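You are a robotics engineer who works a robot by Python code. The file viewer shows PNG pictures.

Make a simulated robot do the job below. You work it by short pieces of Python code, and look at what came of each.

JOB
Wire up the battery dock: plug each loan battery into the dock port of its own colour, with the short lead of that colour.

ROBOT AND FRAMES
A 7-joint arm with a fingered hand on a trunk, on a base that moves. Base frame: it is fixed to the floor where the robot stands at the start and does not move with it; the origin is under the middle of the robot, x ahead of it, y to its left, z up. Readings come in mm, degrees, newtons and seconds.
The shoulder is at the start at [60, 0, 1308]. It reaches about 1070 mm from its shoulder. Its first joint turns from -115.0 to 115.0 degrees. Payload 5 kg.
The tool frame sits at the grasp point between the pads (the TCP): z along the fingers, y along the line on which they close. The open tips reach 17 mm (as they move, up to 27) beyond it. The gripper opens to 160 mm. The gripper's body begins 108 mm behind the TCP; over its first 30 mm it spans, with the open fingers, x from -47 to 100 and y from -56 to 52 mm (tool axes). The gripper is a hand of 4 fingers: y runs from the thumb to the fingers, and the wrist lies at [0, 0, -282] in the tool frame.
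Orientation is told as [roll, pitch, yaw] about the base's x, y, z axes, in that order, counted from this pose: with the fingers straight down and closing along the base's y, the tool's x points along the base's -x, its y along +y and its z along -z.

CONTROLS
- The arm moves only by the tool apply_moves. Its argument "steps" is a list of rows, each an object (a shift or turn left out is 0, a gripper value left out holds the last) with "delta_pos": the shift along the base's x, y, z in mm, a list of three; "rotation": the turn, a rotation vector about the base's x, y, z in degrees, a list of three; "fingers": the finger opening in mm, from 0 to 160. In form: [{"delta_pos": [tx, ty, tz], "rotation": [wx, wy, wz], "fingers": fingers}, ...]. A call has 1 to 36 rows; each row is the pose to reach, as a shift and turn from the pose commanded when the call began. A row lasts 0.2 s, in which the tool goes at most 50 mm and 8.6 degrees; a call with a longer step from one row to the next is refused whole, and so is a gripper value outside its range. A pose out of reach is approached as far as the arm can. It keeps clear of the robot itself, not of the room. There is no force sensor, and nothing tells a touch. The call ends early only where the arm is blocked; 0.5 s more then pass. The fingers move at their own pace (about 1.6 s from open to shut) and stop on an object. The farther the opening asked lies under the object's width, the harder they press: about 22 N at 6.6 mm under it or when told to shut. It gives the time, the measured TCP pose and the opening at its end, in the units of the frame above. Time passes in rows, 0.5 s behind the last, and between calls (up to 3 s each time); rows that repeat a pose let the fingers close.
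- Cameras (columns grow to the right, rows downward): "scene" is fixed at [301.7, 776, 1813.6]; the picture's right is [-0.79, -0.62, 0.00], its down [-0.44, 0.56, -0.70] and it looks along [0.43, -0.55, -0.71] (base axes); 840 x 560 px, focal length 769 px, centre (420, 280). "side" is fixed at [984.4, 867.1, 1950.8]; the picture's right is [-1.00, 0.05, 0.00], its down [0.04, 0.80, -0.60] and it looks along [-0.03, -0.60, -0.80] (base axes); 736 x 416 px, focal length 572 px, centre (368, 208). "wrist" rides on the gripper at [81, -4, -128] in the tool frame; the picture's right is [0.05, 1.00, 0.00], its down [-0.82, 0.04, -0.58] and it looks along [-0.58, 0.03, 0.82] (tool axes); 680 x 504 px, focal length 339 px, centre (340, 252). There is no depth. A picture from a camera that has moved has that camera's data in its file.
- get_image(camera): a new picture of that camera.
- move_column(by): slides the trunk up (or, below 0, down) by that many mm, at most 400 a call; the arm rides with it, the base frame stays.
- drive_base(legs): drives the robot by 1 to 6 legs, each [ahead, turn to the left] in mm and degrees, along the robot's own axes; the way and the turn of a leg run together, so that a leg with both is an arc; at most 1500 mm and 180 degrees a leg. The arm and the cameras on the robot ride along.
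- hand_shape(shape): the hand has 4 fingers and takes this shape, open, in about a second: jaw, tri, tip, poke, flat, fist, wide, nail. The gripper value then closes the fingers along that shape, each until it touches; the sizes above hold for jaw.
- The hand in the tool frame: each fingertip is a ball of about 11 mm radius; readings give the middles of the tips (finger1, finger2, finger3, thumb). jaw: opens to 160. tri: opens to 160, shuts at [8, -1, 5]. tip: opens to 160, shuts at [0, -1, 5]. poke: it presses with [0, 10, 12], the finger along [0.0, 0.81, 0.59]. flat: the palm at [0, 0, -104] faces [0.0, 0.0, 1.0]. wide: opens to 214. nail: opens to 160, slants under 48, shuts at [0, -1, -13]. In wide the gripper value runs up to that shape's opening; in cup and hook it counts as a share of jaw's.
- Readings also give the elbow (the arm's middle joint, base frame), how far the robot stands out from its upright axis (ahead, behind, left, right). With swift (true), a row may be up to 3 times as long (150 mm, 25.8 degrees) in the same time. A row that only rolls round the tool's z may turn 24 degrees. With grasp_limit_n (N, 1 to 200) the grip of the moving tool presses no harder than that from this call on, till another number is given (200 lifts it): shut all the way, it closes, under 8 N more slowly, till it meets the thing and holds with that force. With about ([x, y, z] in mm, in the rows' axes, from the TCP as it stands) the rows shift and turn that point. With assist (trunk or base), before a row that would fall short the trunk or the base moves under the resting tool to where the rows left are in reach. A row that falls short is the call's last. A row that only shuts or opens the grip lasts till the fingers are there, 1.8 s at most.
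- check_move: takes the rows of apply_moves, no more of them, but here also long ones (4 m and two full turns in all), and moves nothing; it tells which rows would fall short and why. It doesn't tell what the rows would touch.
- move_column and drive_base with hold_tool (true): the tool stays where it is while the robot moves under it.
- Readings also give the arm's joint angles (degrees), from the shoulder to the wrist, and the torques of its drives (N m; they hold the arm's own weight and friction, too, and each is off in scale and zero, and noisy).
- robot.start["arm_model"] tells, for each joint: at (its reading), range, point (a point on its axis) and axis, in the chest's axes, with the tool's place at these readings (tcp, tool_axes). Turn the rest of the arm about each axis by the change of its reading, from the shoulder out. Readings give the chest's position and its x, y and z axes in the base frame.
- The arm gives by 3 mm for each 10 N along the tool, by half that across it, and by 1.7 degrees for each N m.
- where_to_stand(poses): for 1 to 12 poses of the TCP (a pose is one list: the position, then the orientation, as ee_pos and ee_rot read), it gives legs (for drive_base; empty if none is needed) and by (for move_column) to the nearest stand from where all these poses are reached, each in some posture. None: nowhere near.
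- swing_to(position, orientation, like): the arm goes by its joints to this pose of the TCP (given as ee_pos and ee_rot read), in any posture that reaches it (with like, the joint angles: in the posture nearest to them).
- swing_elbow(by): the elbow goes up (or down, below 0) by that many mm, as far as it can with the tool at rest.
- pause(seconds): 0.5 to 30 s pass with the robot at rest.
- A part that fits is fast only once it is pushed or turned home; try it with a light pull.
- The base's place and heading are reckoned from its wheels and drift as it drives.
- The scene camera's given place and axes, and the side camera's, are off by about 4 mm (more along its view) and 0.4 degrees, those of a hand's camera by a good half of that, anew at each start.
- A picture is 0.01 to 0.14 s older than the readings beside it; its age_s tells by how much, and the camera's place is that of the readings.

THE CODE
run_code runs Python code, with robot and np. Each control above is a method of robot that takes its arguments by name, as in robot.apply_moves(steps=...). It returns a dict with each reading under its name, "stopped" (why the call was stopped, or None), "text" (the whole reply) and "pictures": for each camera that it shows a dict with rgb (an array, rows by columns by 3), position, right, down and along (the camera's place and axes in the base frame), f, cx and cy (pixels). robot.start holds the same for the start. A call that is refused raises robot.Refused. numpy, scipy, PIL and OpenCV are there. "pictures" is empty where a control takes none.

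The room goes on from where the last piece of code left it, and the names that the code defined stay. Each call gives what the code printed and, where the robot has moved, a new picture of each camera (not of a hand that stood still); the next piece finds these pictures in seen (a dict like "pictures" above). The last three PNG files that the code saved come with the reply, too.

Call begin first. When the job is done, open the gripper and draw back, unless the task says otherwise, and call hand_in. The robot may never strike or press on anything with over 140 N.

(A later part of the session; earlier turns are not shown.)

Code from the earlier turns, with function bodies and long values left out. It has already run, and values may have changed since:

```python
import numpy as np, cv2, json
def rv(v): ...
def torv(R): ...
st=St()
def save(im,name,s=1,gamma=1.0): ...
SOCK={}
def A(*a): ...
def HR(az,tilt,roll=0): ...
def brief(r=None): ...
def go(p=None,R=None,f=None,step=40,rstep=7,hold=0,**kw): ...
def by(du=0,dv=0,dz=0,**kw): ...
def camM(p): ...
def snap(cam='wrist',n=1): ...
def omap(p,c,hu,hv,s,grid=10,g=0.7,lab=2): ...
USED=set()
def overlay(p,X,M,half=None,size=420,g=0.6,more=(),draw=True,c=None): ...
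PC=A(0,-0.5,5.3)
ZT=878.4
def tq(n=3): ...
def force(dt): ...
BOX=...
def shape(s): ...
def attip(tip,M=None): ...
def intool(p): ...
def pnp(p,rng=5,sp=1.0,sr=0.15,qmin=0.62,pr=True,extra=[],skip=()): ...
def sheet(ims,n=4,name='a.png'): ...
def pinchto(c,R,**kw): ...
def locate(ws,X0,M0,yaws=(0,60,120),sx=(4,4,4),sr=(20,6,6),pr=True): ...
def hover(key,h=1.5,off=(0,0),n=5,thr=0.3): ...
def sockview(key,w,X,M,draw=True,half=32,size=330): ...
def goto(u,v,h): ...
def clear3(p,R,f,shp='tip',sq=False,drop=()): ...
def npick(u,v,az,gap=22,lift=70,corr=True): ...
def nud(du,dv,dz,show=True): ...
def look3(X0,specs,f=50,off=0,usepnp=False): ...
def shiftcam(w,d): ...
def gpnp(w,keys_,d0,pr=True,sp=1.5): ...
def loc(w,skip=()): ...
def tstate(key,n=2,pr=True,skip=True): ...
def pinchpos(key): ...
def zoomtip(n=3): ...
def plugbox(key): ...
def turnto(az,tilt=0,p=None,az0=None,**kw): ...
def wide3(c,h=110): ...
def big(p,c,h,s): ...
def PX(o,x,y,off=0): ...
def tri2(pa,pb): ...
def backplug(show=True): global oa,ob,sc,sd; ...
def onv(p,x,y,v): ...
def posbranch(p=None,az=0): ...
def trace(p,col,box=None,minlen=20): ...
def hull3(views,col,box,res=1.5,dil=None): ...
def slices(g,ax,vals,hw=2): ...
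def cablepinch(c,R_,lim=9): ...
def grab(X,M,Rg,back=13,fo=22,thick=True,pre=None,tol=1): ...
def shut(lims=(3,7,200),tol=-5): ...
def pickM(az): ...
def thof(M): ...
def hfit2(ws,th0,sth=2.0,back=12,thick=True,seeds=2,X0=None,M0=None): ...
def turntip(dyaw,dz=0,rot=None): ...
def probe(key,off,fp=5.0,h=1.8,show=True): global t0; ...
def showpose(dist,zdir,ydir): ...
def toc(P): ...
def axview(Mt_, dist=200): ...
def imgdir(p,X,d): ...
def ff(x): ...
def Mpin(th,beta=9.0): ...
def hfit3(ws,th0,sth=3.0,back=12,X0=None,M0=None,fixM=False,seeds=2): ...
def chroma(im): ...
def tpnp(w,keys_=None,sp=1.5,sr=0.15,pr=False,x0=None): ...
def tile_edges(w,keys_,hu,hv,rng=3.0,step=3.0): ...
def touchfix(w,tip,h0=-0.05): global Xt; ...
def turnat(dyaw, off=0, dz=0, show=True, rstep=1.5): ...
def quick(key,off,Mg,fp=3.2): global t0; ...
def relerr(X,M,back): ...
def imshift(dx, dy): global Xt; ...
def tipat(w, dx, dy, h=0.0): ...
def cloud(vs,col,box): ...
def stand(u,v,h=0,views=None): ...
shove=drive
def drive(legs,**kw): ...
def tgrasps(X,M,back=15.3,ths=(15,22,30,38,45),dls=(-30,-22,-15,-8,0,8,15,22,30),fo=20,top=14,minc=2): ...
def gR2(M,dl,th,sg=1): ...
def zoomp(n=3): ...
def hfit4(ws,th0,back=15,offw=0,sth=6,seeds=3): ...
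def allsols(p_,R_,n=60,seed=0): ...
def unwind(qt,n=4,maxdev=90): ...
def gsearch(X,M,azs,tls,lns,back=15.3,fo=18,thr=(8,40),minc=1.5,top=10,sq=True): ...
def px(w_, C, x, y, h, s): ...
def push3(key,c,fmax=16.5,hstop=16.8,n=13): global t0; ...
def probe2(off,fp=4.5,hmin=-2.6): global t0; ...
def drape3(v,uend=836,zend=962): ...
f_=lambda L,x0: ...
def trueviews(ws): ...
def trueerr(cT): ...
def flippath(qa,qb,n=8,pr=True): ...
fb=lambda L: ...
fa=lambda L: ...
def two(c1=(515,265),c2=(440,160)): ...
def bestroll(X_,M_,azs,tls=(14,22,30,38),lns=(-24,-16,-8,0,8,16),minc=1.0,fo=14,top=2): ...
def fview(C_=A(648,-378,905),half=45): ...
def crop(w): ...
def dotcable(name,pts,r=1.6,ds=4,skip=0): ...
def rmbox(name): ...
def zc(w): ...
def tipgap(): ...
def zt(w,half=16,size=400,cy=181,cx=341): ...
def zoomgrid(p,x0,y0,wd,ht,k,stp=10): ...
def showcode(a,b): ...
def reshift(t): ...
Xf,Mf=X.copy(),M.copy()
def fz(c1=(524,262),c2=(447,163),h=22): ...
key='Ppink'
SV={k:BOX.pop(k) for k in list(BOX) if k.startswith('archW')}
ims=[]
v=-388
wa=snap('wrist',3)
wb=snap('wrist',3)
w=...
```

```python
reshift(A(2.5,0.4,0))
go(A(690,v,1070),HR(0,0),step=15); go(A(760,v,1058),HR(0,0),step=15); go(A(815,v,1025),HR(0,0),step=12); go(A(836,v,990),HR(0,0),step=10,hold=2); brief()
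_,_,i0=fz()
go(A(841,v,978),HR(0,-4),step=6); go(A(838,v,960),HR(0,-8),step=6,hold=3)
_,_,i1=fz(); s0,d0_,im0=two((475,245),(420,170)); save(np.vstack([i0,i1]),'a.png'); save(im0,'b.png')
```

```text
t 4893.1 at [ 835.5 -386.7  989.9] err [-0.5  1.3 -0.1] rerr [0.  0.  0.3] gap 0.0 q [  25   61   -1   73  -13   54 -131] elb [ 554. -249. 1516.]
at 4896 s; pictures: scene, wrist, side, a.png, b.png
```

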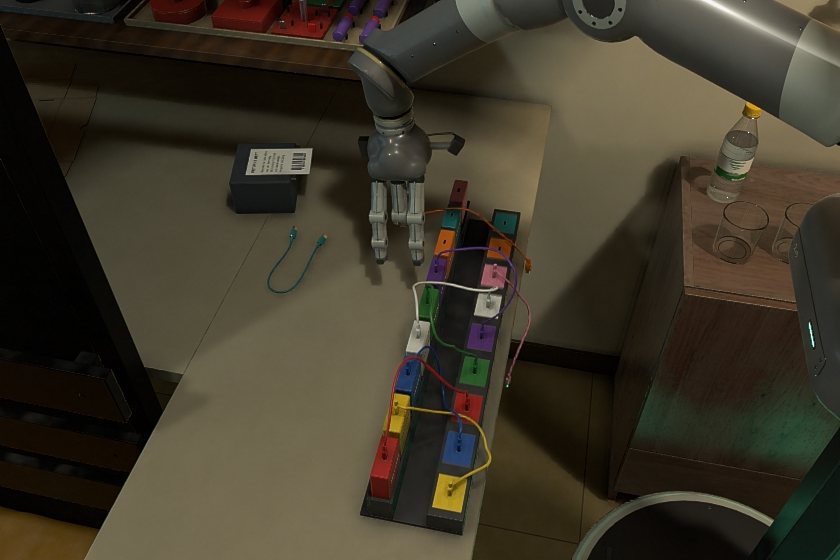

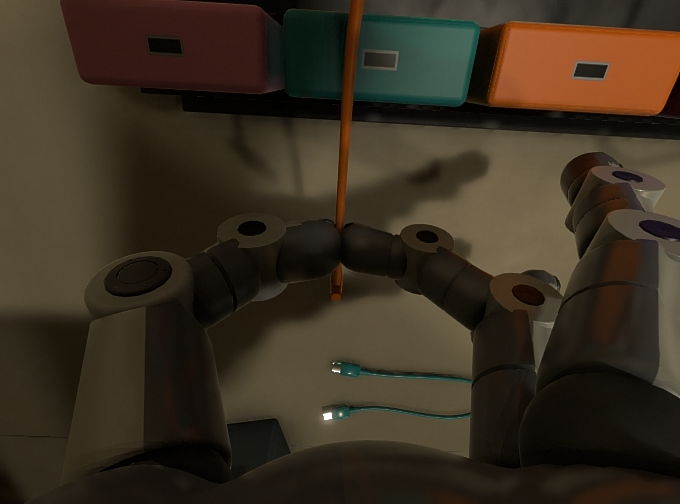

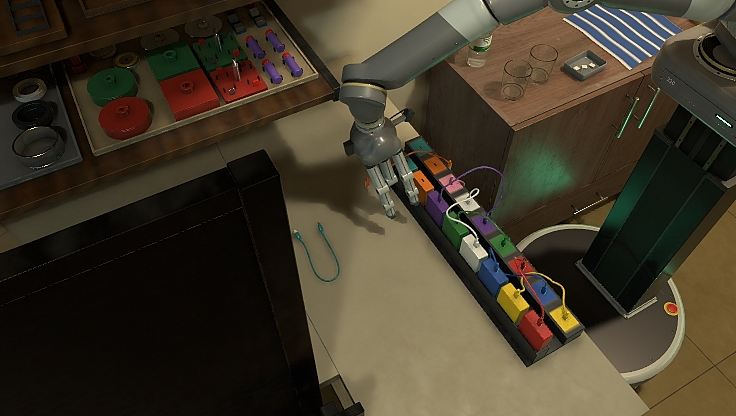

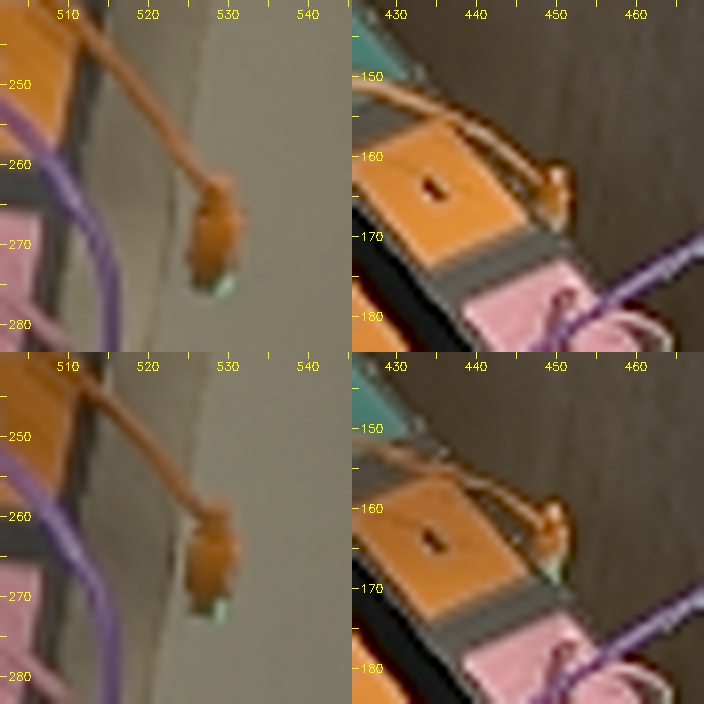

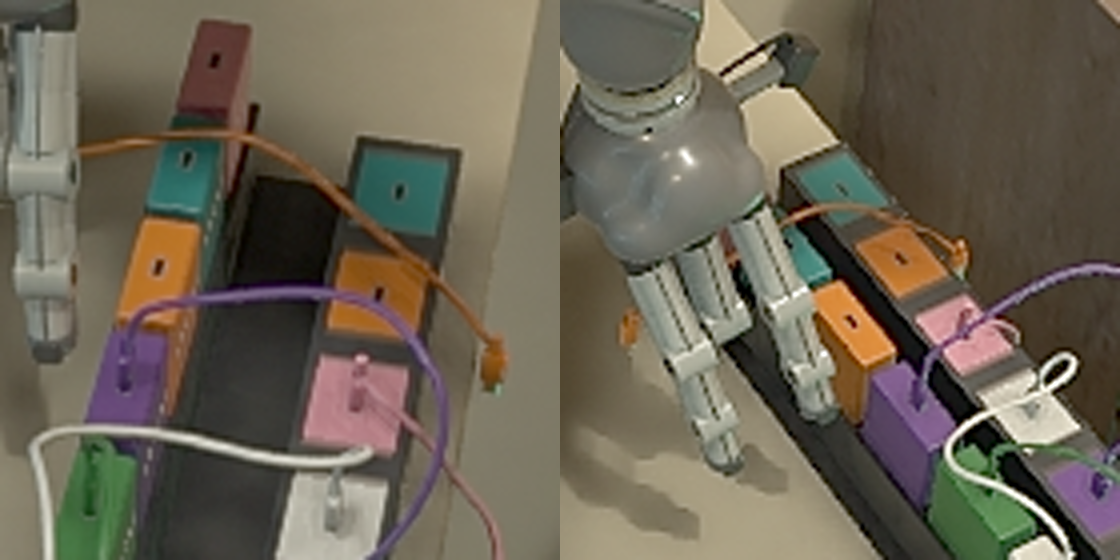

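```python
go(A(842,v,948),HR(0,-8),step=5,hold=3); _,_,i0=fz()
go(A(838,v,936),HR(0,-8),step=5,hold=3); _,_,i1=fz(); save(np.vstack([i0,i1]),'a.png')
```

```text
at 4899 s; pictures: scene, wrist, side, a.png
```

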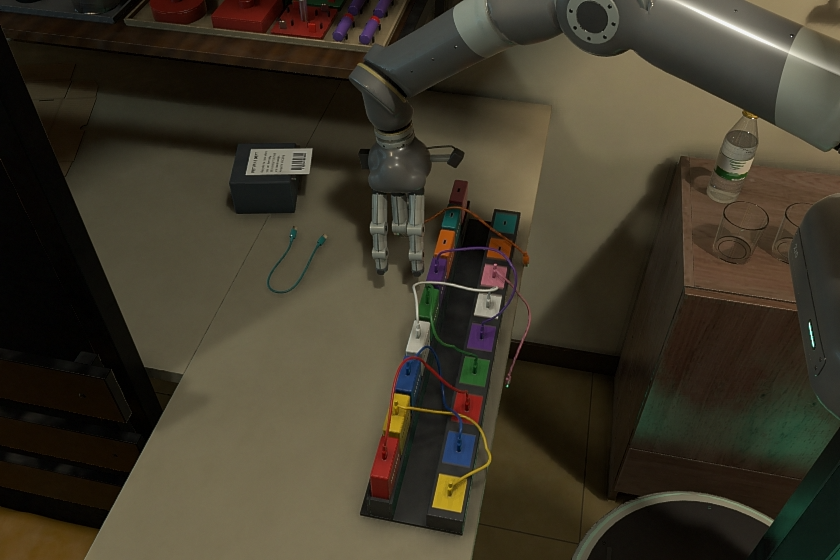

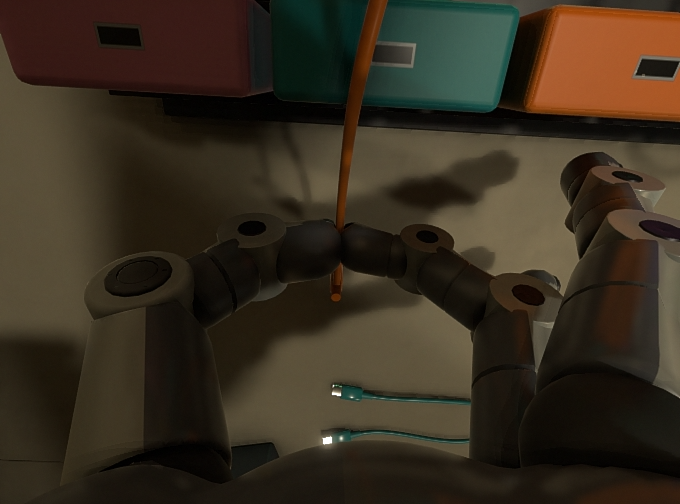

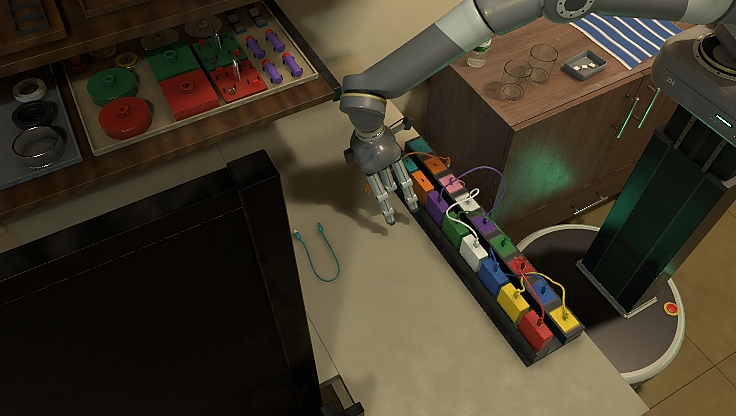

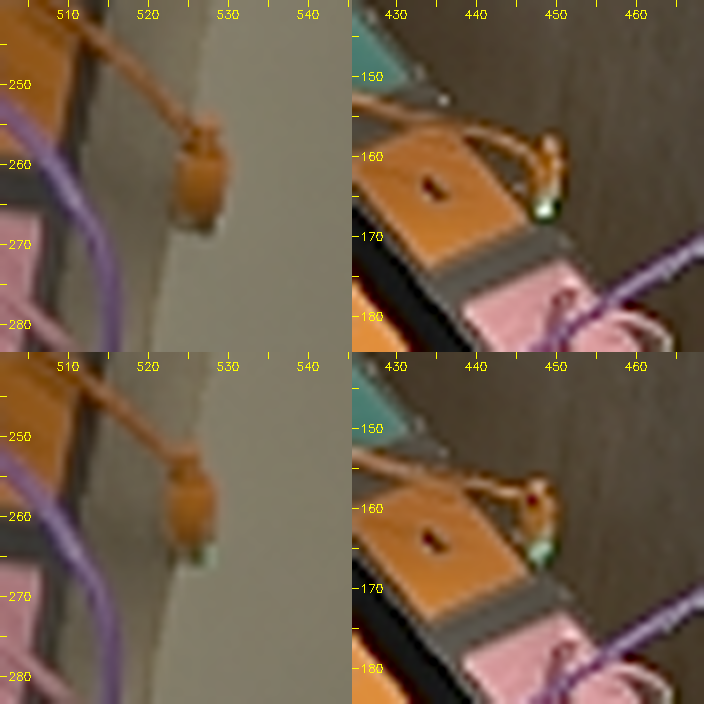

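```python
go(f=25,hold=6,grasp_limit_n=200); go(f=40,hold=2); go(A(848,v,990),HR(0,-6),step=12); go(A(850,v,1070),HR(0,0),step=15,hold=1)
go(A(790,-400,1105),HR(0,0)); shape('tip'); go(f=50); go(A(700,-400,1120),HR(0,0))
s,d_,i3=fz(); save(i3,'b.png')
go(A(620,-395,1080),HR(0,10),f=50,step=30); go(A(585,-392,985),HR(0,15),step=25)
C=A(644,-386,892)
ws=look3(C,[(0,18,215),(35,18,215)]); brief()
wt=trueviews(ws)
X,M,w2=locate(wt,C+A(0,0,-8),Mf,yaws=(0,60,120),sx=(4,4,4),sr=(20,10,10))
ims=[overlay(w,X,M,size=400,half=45) for w in w2]; sheet(ims,2)
```

```text
t 4916.7 at [ 605.8 -414.5  936.1] err [-0.7 -1.   0.7] rerr [-0.2 -0.  -0.2] gap 51.5 q [  78   58   32  112  -35   20 -160] elb [ 323. -435. 1538.] 
tpnp [ 1.88  0.12 -0.16 -0.21  0.12  0.05] 111 rms 0.18
tpnp [ 1.62 -0.69 -0.5   0.01  0.14  0.03] 115 rms 0.09
locate s 0.68 X [ 648.9 -388.2  888.3] lean [0.  1.5] yaw -88.3 ray res [0.15, 0.15] alt yaw [' -88.3', ' -88.3']
at 4917 s; pictures: scene, wrist, side, b.png, a.png
```

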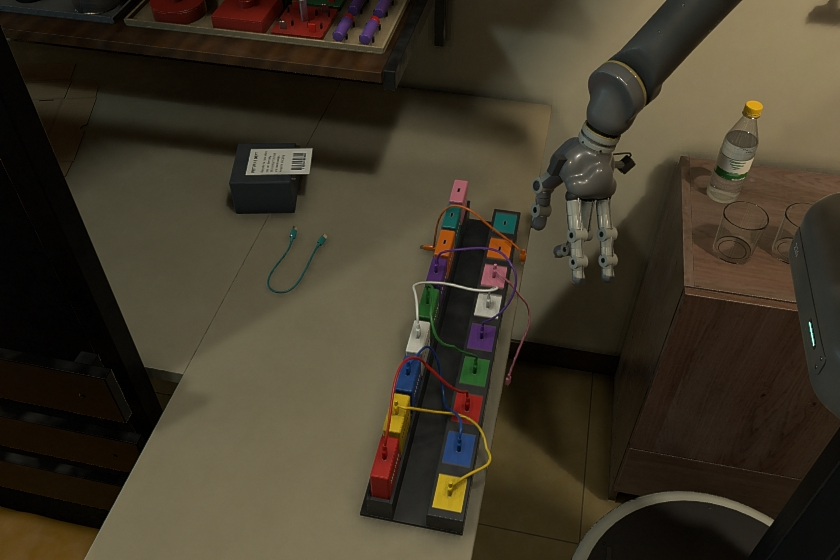

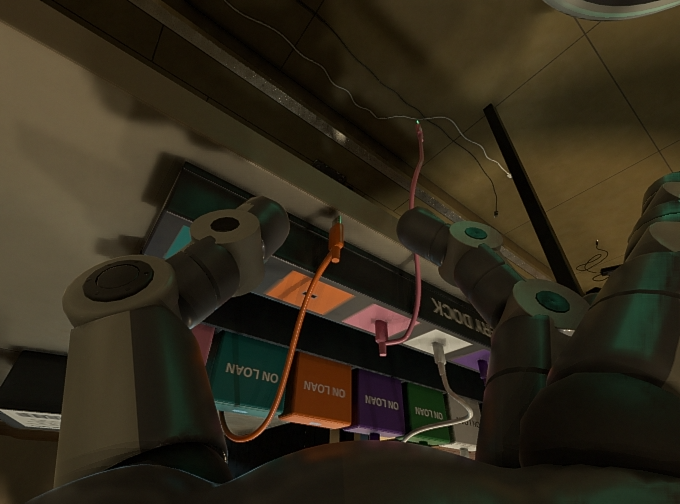

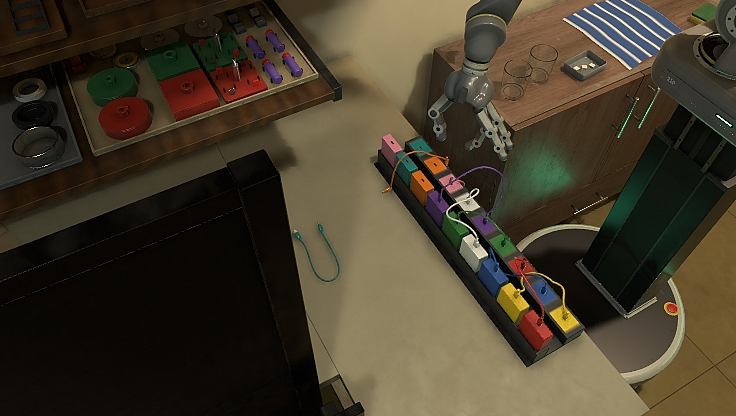

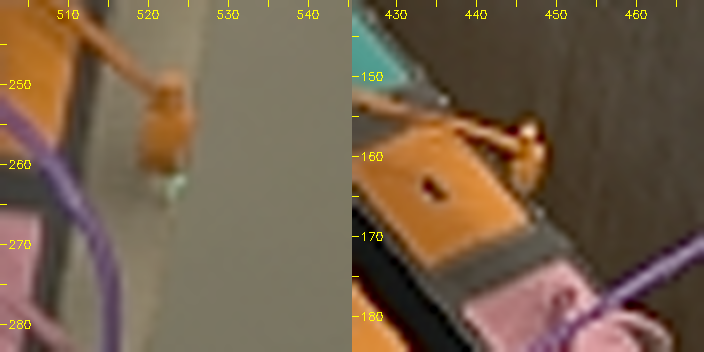

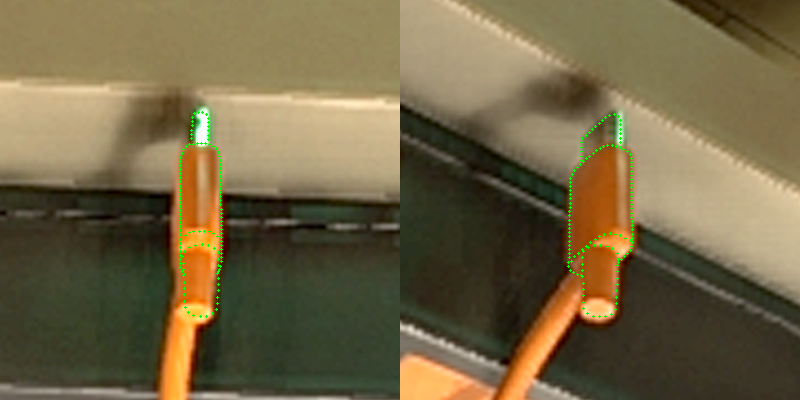

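```python
ims=[]
Rg=HR(4,22)@rv([-8,0,0]); cgT=X-M[:,0]*15.6
print(clear3(cgT-Rg@PC,Rg,15),clear3(cgT-Rg@PC,Rg,3,sq=True))
pinchto(cgT+A(-45,0,15),Rg,f=16,step=15,hold=3)
e,q=trueerr(cgT); print(np.round(e,1))
by(*(e+A(-16,0,1)),step=8,hold=3,tol=0); e,q=trueerr(cgT); print(np.round(e,1)); ims.append(overlay(q,X,M,size=400,half=45)); t0=tq(3)
go(f=15); by(*(e+A(-5,0,0)),step=5,hold=3,tol=-2); e,q=trueerr(cgT); print(np.round(e,1))
by(*e,hold=3,tol=-2,step=4); e,q=trueerr(cgT); print(np.round(e,1),np.round(force(tq(3)-t0),1)); ims.append(overlay(q,X,M,size=400,half=45))
if np.linalg.norm(e)>0.8:
    by(*(0.9*e),hold=3,tol=-2); e,q=trueerr(cgT); print(np.round(e,1),np.round(force(tq(3)-t0),1))
ims.append(zc(snap('wrist',2))); sheet(ims,3)
```

```text
(2.0, 'th', 'bar') (0.7, 'f3s', 'bar')
[ 45.    0.4 -14.8]
[16.  -0.2 -0.9]
[ 5.5 -1.2 -0.4]
[0.5 0.8 0.1] [-2.6  1.  -2.2]
[ 0.6  0.9 -0.6] [-3.3  0.5 -0.7]
at 4927 s; pictures: scene, wrist, side, a.png
```

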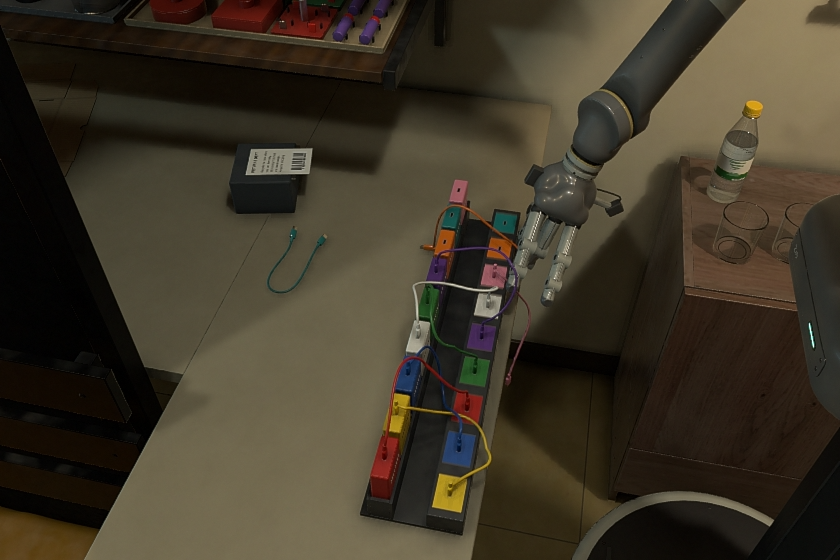

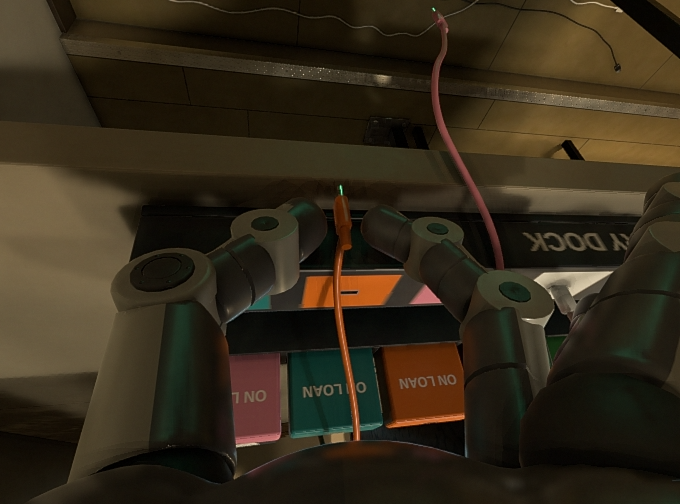

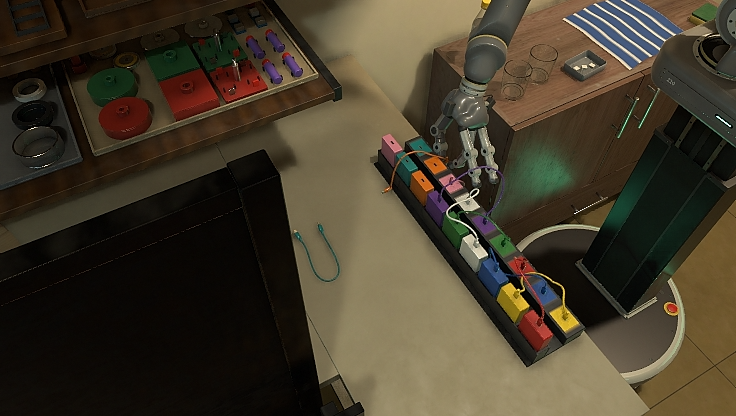

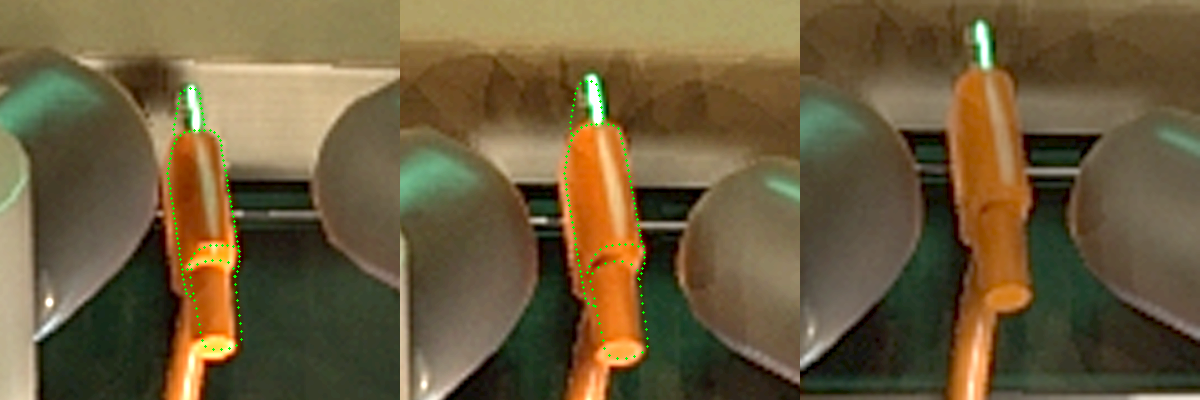

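```python
ims=[]
go(f=4,hold=5,tol=-5,grasp_limit_n=3); print('gap',st.r['finger_gap'],tipgap()); ims.append(zc(snap('wrist',2)))
go(f=0,hold=3,tol=-5,grasp_limit_n=7); print('gap',st.r['finger_gap'],tipgap()); w=snap('wrist',3); ims.append(zc(w))
Xa,Ma=hfit4([w],23); ims.append(overlay(intool(w),Xa,Ma,size=400,half=35)); sheet(ims,3)
```

```text
gap 6.5 27.1
gap 5.4 25.4
  0.504 th 26.6 side -4.3 roll -4.3 pinch in plug [-14.9   0.2  -0.4] tip [10.  -2.3 24.2]
  0.504 th 26.6 side -4.4 roll -4.4 pinch in plug [-14.9   0.2  -0.4] tip [10.  -2.3 24.2]
  0.504 th 26.7 side -4.3 roll -4.6 pinch in plug [-15.1  -0.1  -0.3] tip [ 9.9 -2.3 24.5]
at 4930 s; pictures: scene, wrist, side, a.png
```

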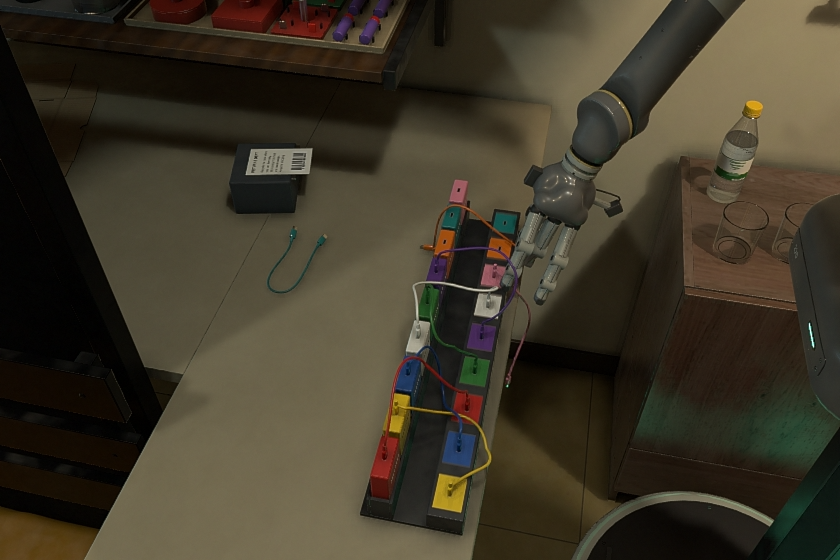

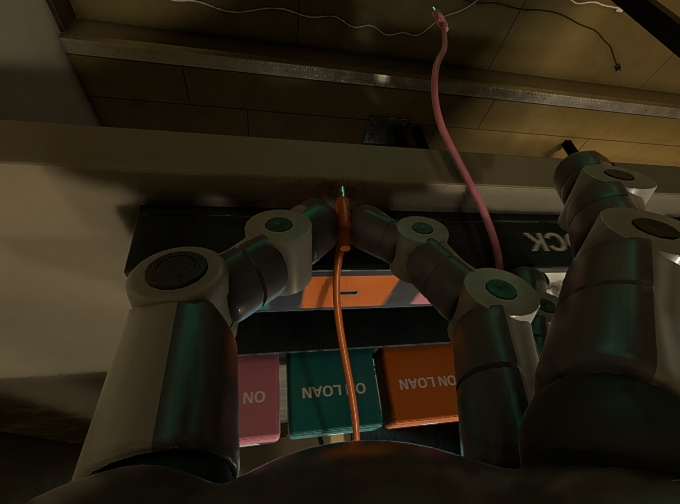

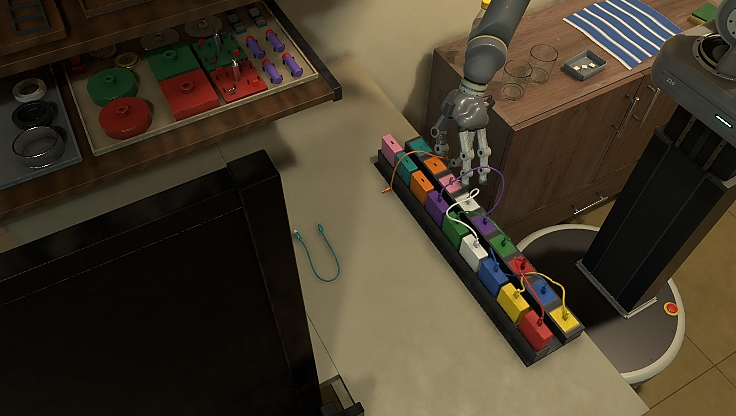

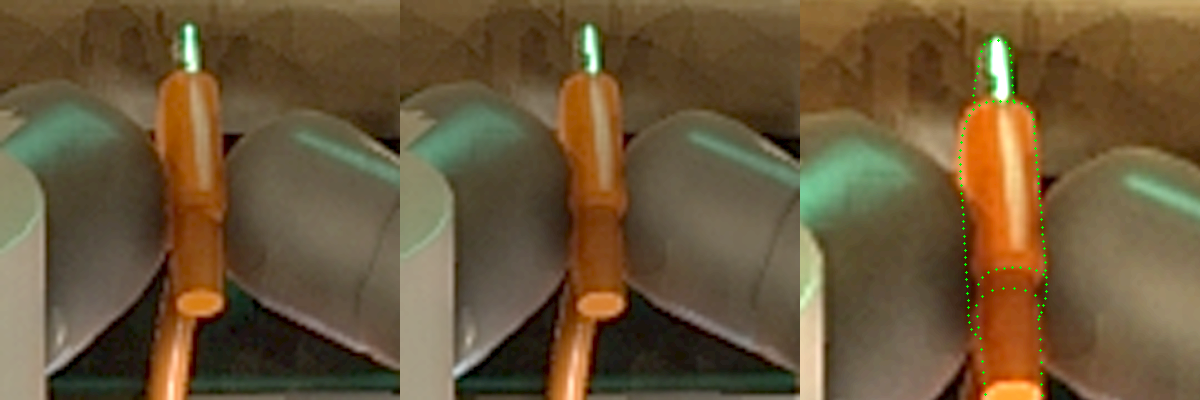

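```python
ims=[]; ws=[]
by(-6,0,10,step=5,tol=-5,hold=1)
go(f=0,hold=3,tol=-5,grasp_limit_n=200); print(st.r['finger_gap'],tipgap()); w=snap('wrist',3); ims.append(zc(w)); ws.append(w)
go(A(622,-394,970),HR(4,20),step=10,tol=0); go(A(615,-402,1050),HR(2,12),step=12); go(A(650,-402,1140),HR(0,5),step=12); go(A(655,-400,1215),HR(0,0),step=12,hold=2); w=snap('wrist',3); ims.append(zc(w)); ws.append(w)
go(A(580,-400,1200),HR(0,0),step=12,hold=4); w=snap('wrist',3); ims.append(zc(w)); ws.append(w)
Xt,Mt=hfit4(ws,26,back=15); ims+=[overlay(intool(w),Xt,Mt,size=400,half=35) for w in ws]; sheet(ims,3); brief()
```

```text
3.8 24.0
  0.487 th 27.6 side -5.4 roll -5.0 pinch in plug [-14.9  -0.7  -0.3] tip [10.  -2.4 24.7]
  0.487 th 27.5 side -5.4 roll -5.1 pinch in plug [-14.9  -0.6  -0.3] tip [10.  -2.4 24.6]
  0.487 th 27.5 side -5.4 roll -5.2 pinch in plug [-14.8  -0.6  -0.4] tip [10.  -2.4 24.6]
t 4943.9 at [ 579.8 -401.3 1200.5] err [-0.2 -1.3  0.5] rerr [ 0.2 -0.  -0.1] gap 3.8 q [  63   18   25  117  -24   55 -137] elb [ 316. -225. 1720.]
at 4945 s; pictures: scene, wrist, side, a.png
```

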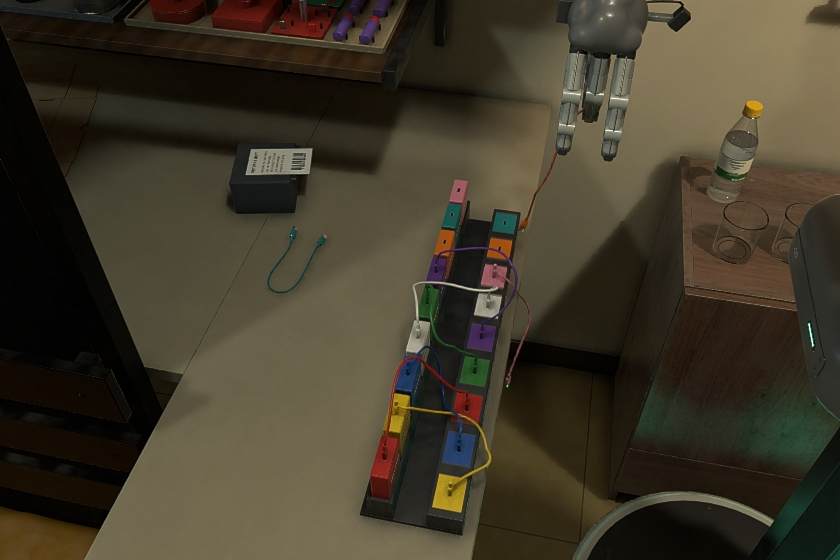

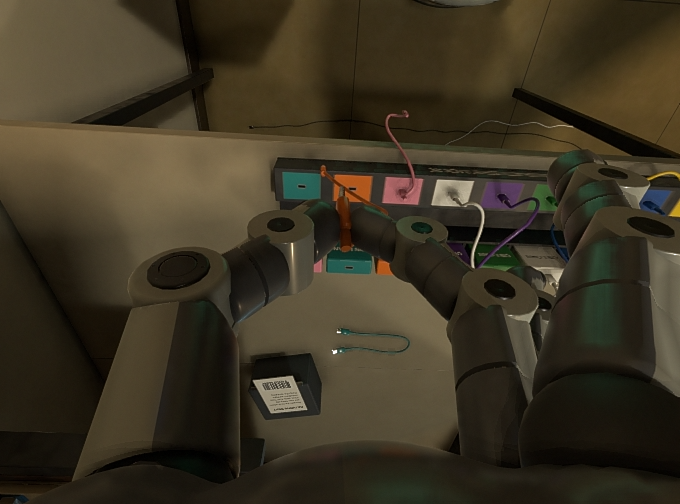

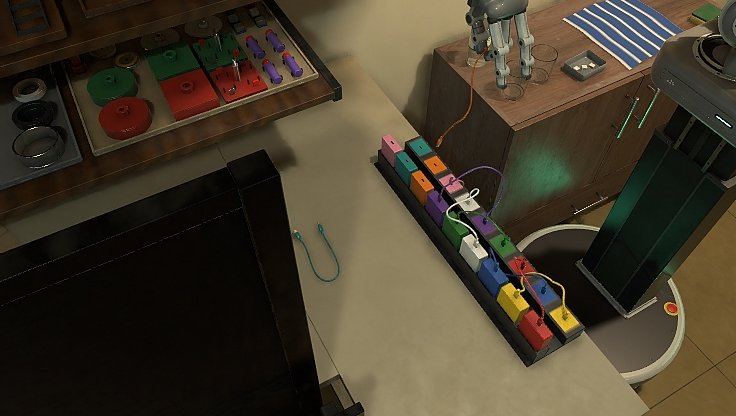

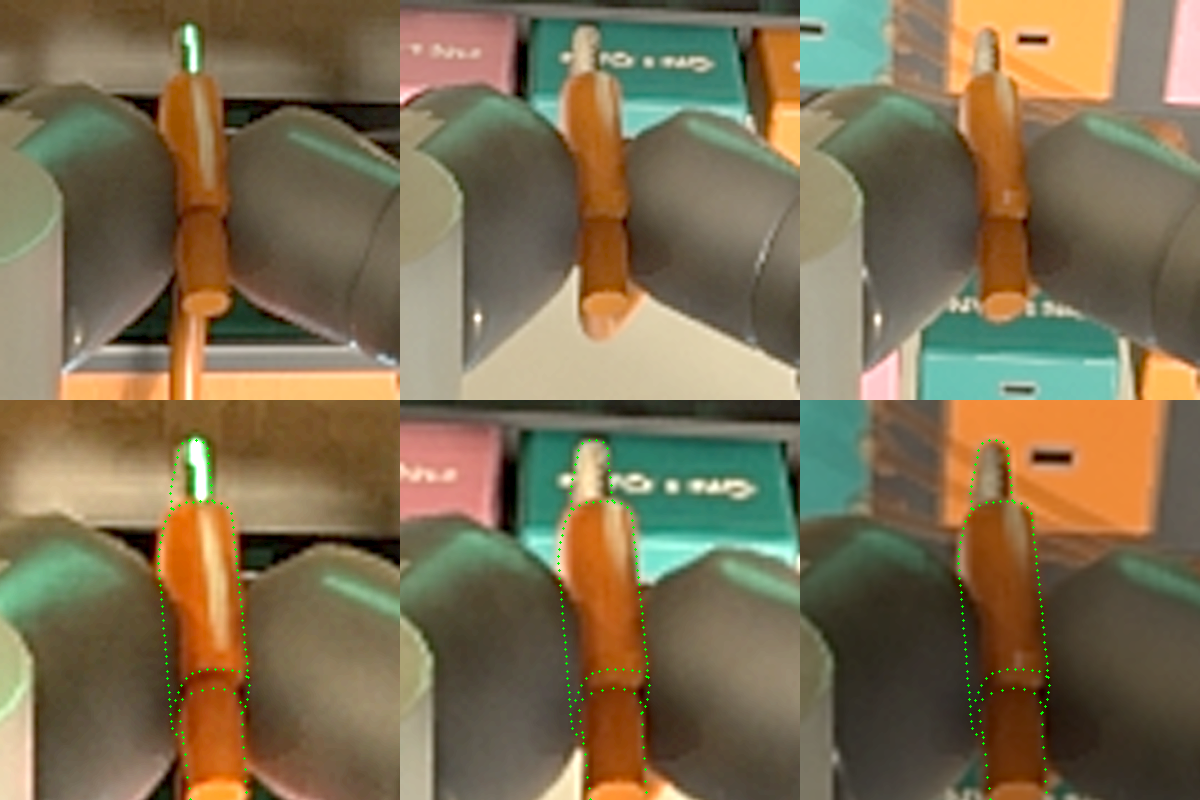

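```python
key='Porange'; sk=SOCK[key]; LOC=None
go(A(550,-410,1150),HR(0,0),step=20); go(A(545,-410,1080),HR(0,0),step=20); turnto(-270,10,p=A(555,-410,1050)); brief()
MP=pickM(90); ML=rv([0,-2,0])@MP
p_,R_=attip(sk+A(0,0,-4),ML); print(clear3(p_,R_,0,sq=True))
go(A(580,-405,1000),R_,step=20); go(A(635,-398,985),R_,step=12,hold=2)
ims=[]; ws=[]
for tp_ in (A(660,sk[1]-5,948),A(684,sk[1],934)):
    p_,R_=attip(tp_,ML); go(p_,R_,step=8,hold=3,tol=0); w=snap('wrist',4); ws.append(w); ims.append(zc(w))
w1=tpnp(w,sp=3,pr=True); w1=tpnp(w,sp=3,x0=w1['dx'][:3],pr=True); d0=w1['dx'][:3]
def LOC(w,skip): return tpnp(w,x0=d0,sp=3)
Xn,Mn=hfit4(ws,27,back=15); ims+=[overlay(intool(w),Xn,Mn,size=400,half=35) for w in ws]
print(st.r['finger_gap'],tipgap()); q=pnp(w); print(np.round(q['position']-w['position'],1))
sheet(ims,2); brief()
```

```text
every row is in reach
every row is in reach
every row is in reach
t 4960.3 at [ 555.3 -411.1 1049.5] err [ 0.3 -1.1 -0.5] rerr [ 0.2 -0.2 -0.1] gap 2.0 q [ 11  46 -46 115  36  60  74] elb [ 524. -184. 1609.] 
(0.3, 'thnail', 'bar')
tpnp [ 3.09 -0.84 -0.2  -0.31  0.02  0.13] 161 rms 0.14
tpnp [ 3.11 -0.87 -0.23 -0.29  0.03  0.13] 159 rms 0.13
  0.458 th 26.1 side -4.3 roll -4.1 pinch in plug [-16.   -0.    0.4] tip [ 9.4 -1.8 25.8]
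  0.458 th 26.0 side -4.4 roll -3.9 pinch in plug [-16.   -0.    0.4] tip [ 9.4 -1.8 25.9]
  0.442 th 24.3 side -6.0 roll -3.9 pinch in plug [-16.2  -0.6   0. ] tip [ 8.2 -2.9 26.5]
2.3 23.8
pnp [ 2.76 -1.35 -1.09 -0.06 -0.05  0.13] n 2 good 2 med 0.05
[ 2.8 -1.4 -1.1]
t 4967.4 at [ 683.6 -383.3  960.1] err [ 0.3 -0.6 -0.5] rerr [-0.  -0.1  0.1] gap 2.3 q [ 19  69 -33  80  26  86  79] elb [ 577. -243. 1470.]
at 4968 s; pictures: scene, wrist, side, a.png
```

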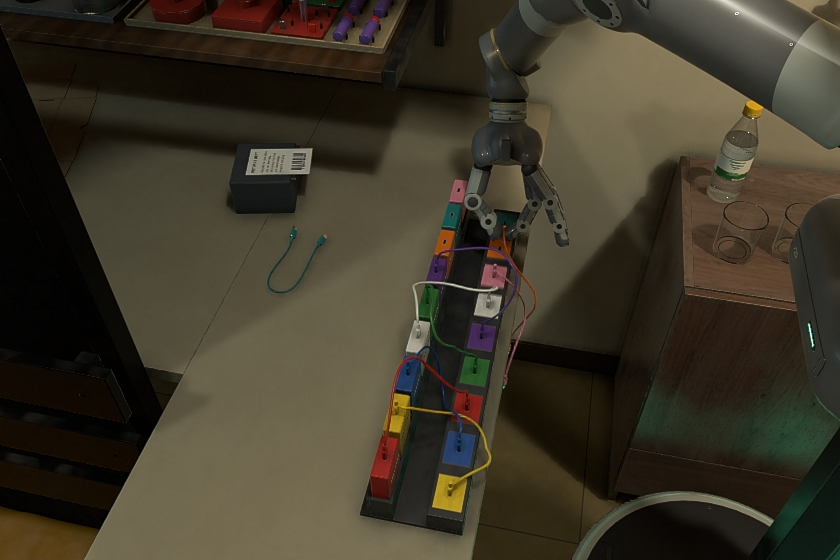

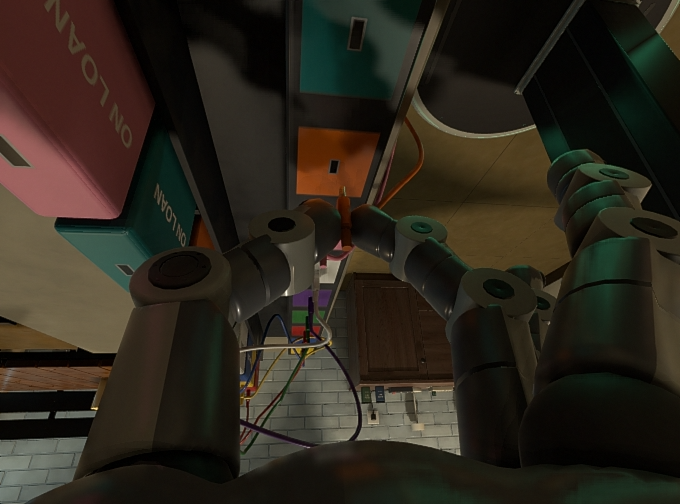

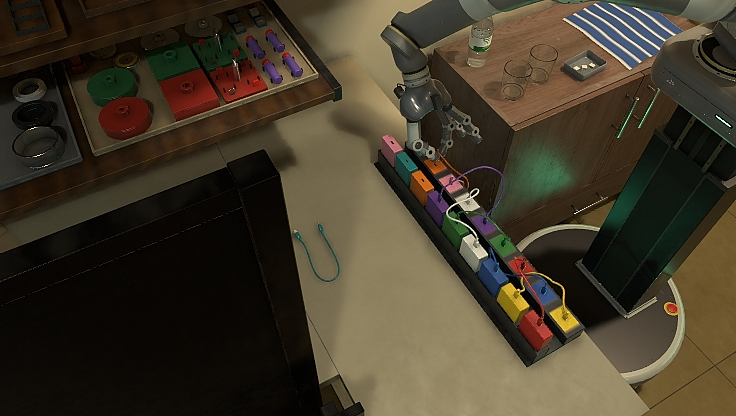

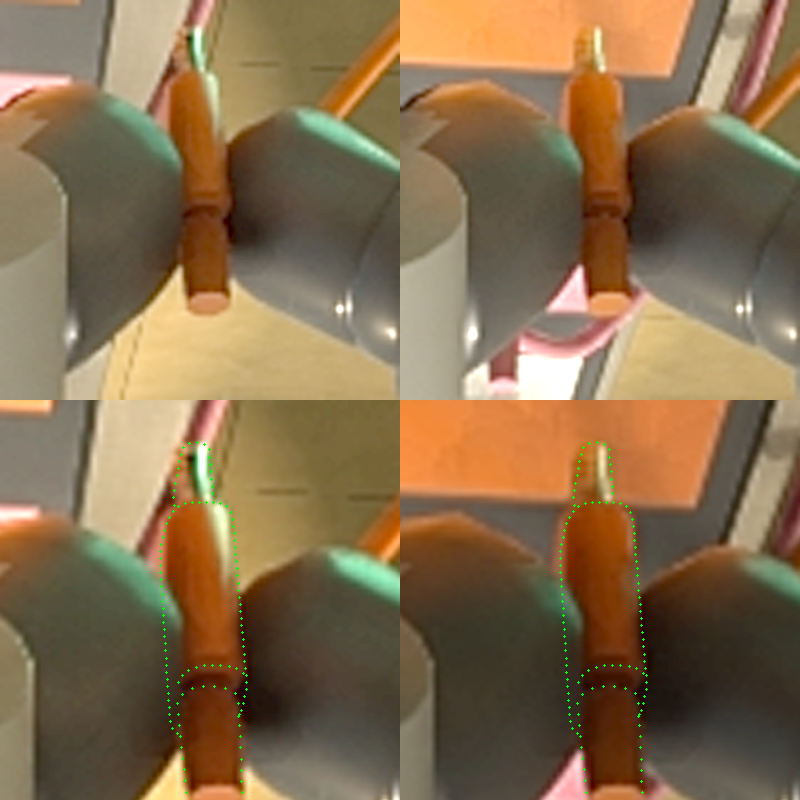

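```python
ims=[]
Xt,Mt=Xn+A(0,-0.2,0),Mn
MP=pickM(90); ML=rv([0,-1,0])@MP
p_,R_=attip(sk+A(0,0,7)-d0,ML); go(p_,R_,step=6,hold=3,tol=0)
w,X_,M_,tip=hover(key,h=2.8,off=(0.1,-0.1),n=5); ims.append(sockview(key,w,X_,M_,True))
t0=tq(3)
for i in range(9):
    lat=np.clip((A(0.1,-0.1)-tip[:2])*0.4,-0.3,0.3)
    F,tip=nud(round(lat[0],2),round(lat[1],2),-0.9)
    if F[2]>2.2 or tip[2]<-2.5: break
sheet(ims,4)
```

```text
tip [-1.98 -0.05  7.72]  lean [-1.3  0.2] yaw 0.2 pinch h 30.4 n 183
  tip [ 0.03 -0.8   2.07]  lean [-1.2  0.1] yaw 0.2 pinch h 24.7 n 176
  tip [ 0.17 -0.02  3.53]  lean [-1.1  0.2] yaw 0.2 pinch h 26.2 n 181
cmd -0.03 -0.03 -0.9 F [ 0.1  0.1 -0.3]  tip [ 0.26 -0.18  2.43]  lean [-1.1  0.2] yaw 0.2 pinch h 25.1 n 174
cmd -0.06 0.03 -0.9 F [-0.   0.1 -0.2]  tip [ 0.33 -0.31  1.33]  lean [-1.2  0.2] yaw 0.2 pinch h 24.0 n 179
cmd -0.09 0.09 -0.9 F [ 0.2 -0.1  0.1]  tip [-0.63 -0.58  1.07]  lean [-1.1  0.2] yaw 0.2 pinch h 23.7 n 177
cmd 0.29 0.19 -0.9 F [0.4 0.2 0.8]  tip [-0.21 -0.67  0.22]  lean [-1.2  0.2] yaw 0.2 pinch h 22.9 n 180
cmd 0.12 0.23 -0.9 F [ 0.4 -0.2  1.9]  tip [-0.31  0.05 -0.36]  lean [-1.2  0.2] yaw 0.2 pinch h 22.3 n 183
cmd 0.17 -0.06 -0.9 F [-0.8 -0.   2.3]  tip [ 0.57  0.06 -0.9 ]  lean [-1.1  0.1] yaw 0.2 pinch h 21.7 n 179
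at 4983 s; pictures: scene, wrist, side, a.png
```

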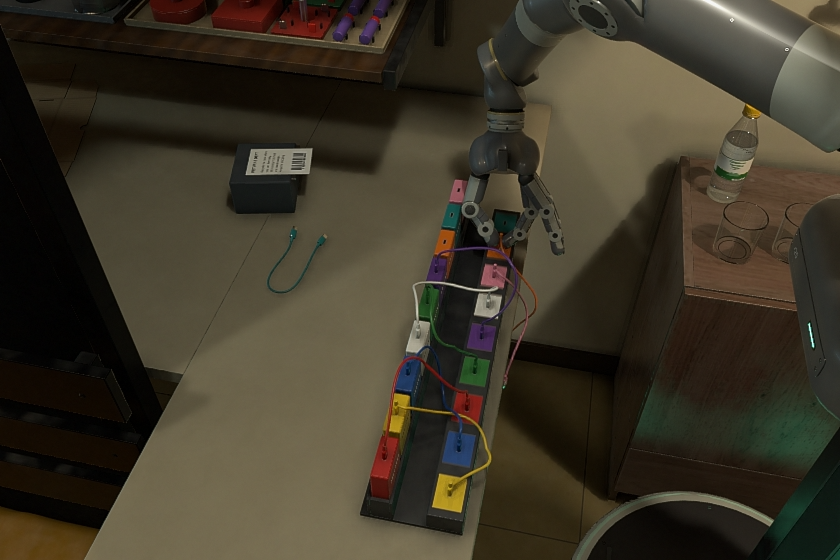

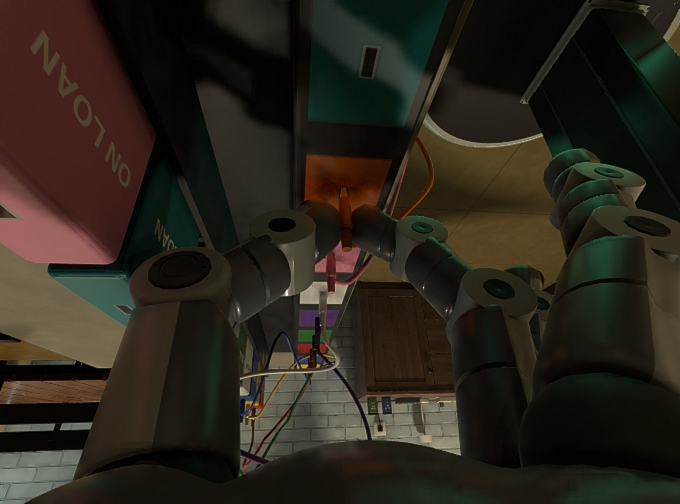

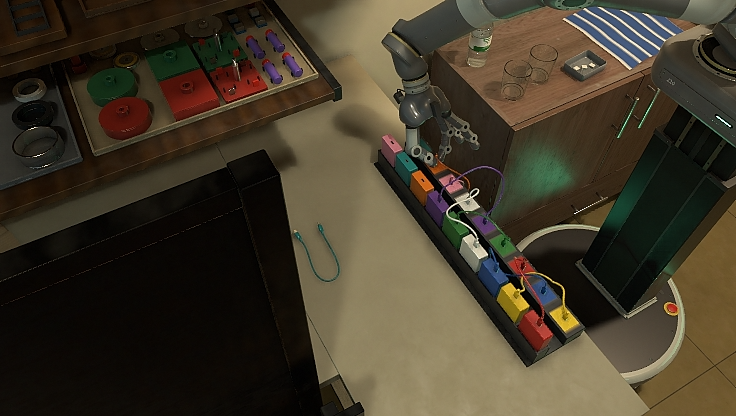

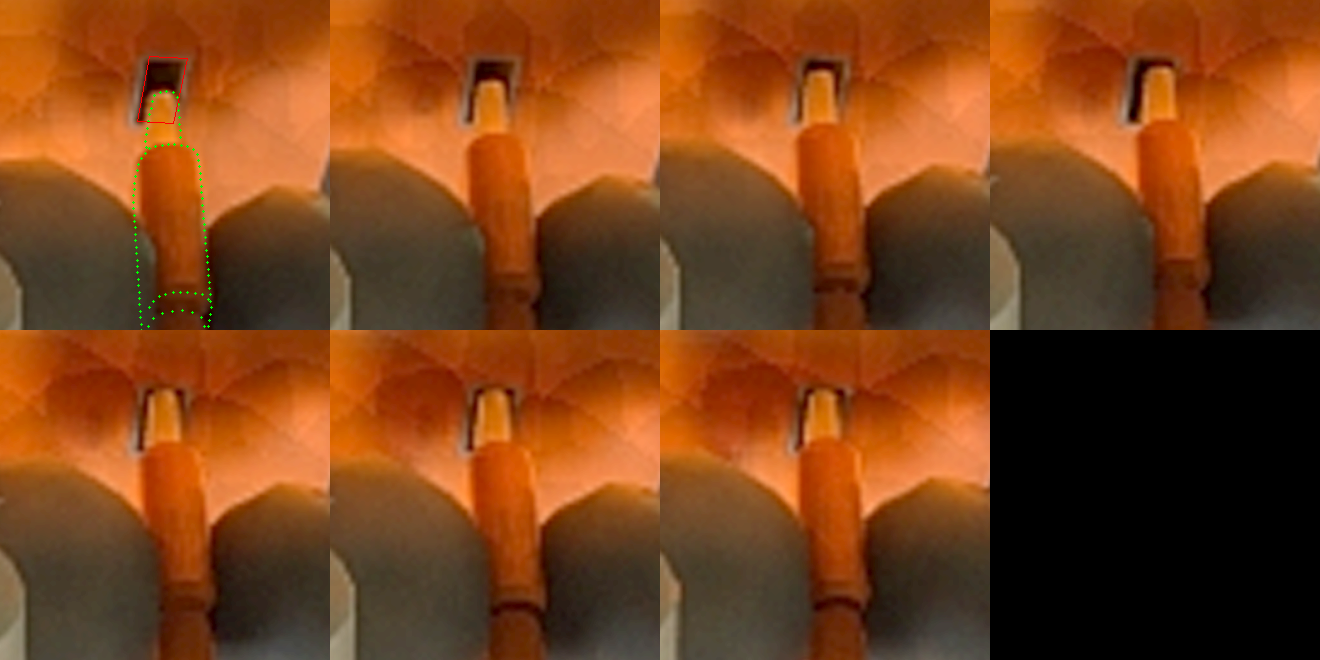

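```python
ims=[]
tip=shove(tip,n=4,fmax=8,hmin=-4.6,tgt=(0.3,0.3)); sheet(ims,4)
```

```text
cmd -0.11 0.09 -1.0 F [-0.6  0.7  3.7]  tip [ 0.83  0.21 -1.61]  lean [-1.1  0.1] yaw 0.2 pinch h 21.0 n 174
cmd -0.21 0.04 -1.0 F [-1.   0.9  5.3]  tip [ 0.97  0.23 -1.82]  lean [-1.1  0.1] yaw 0.2 pinch h 20.8 n 173
cmd -0.27 0.03 -1.0 F [0.5 0.3 5.8]  tip [ 0.34  0.7  -2.81]  lean [-1.2  0.1] yaw 0.3 pinch h 19.8 n 175
cmd -0.01 -0.16 -1.0 F [-0.6  0.5  7.3]  tip [ 0.67  0.37 -3.11]  lean [-1.2  0.1] yaw 0.3 pinch h 19.5 n 175
at 4990 s; pictures: scene, wrist, side, a.png
```

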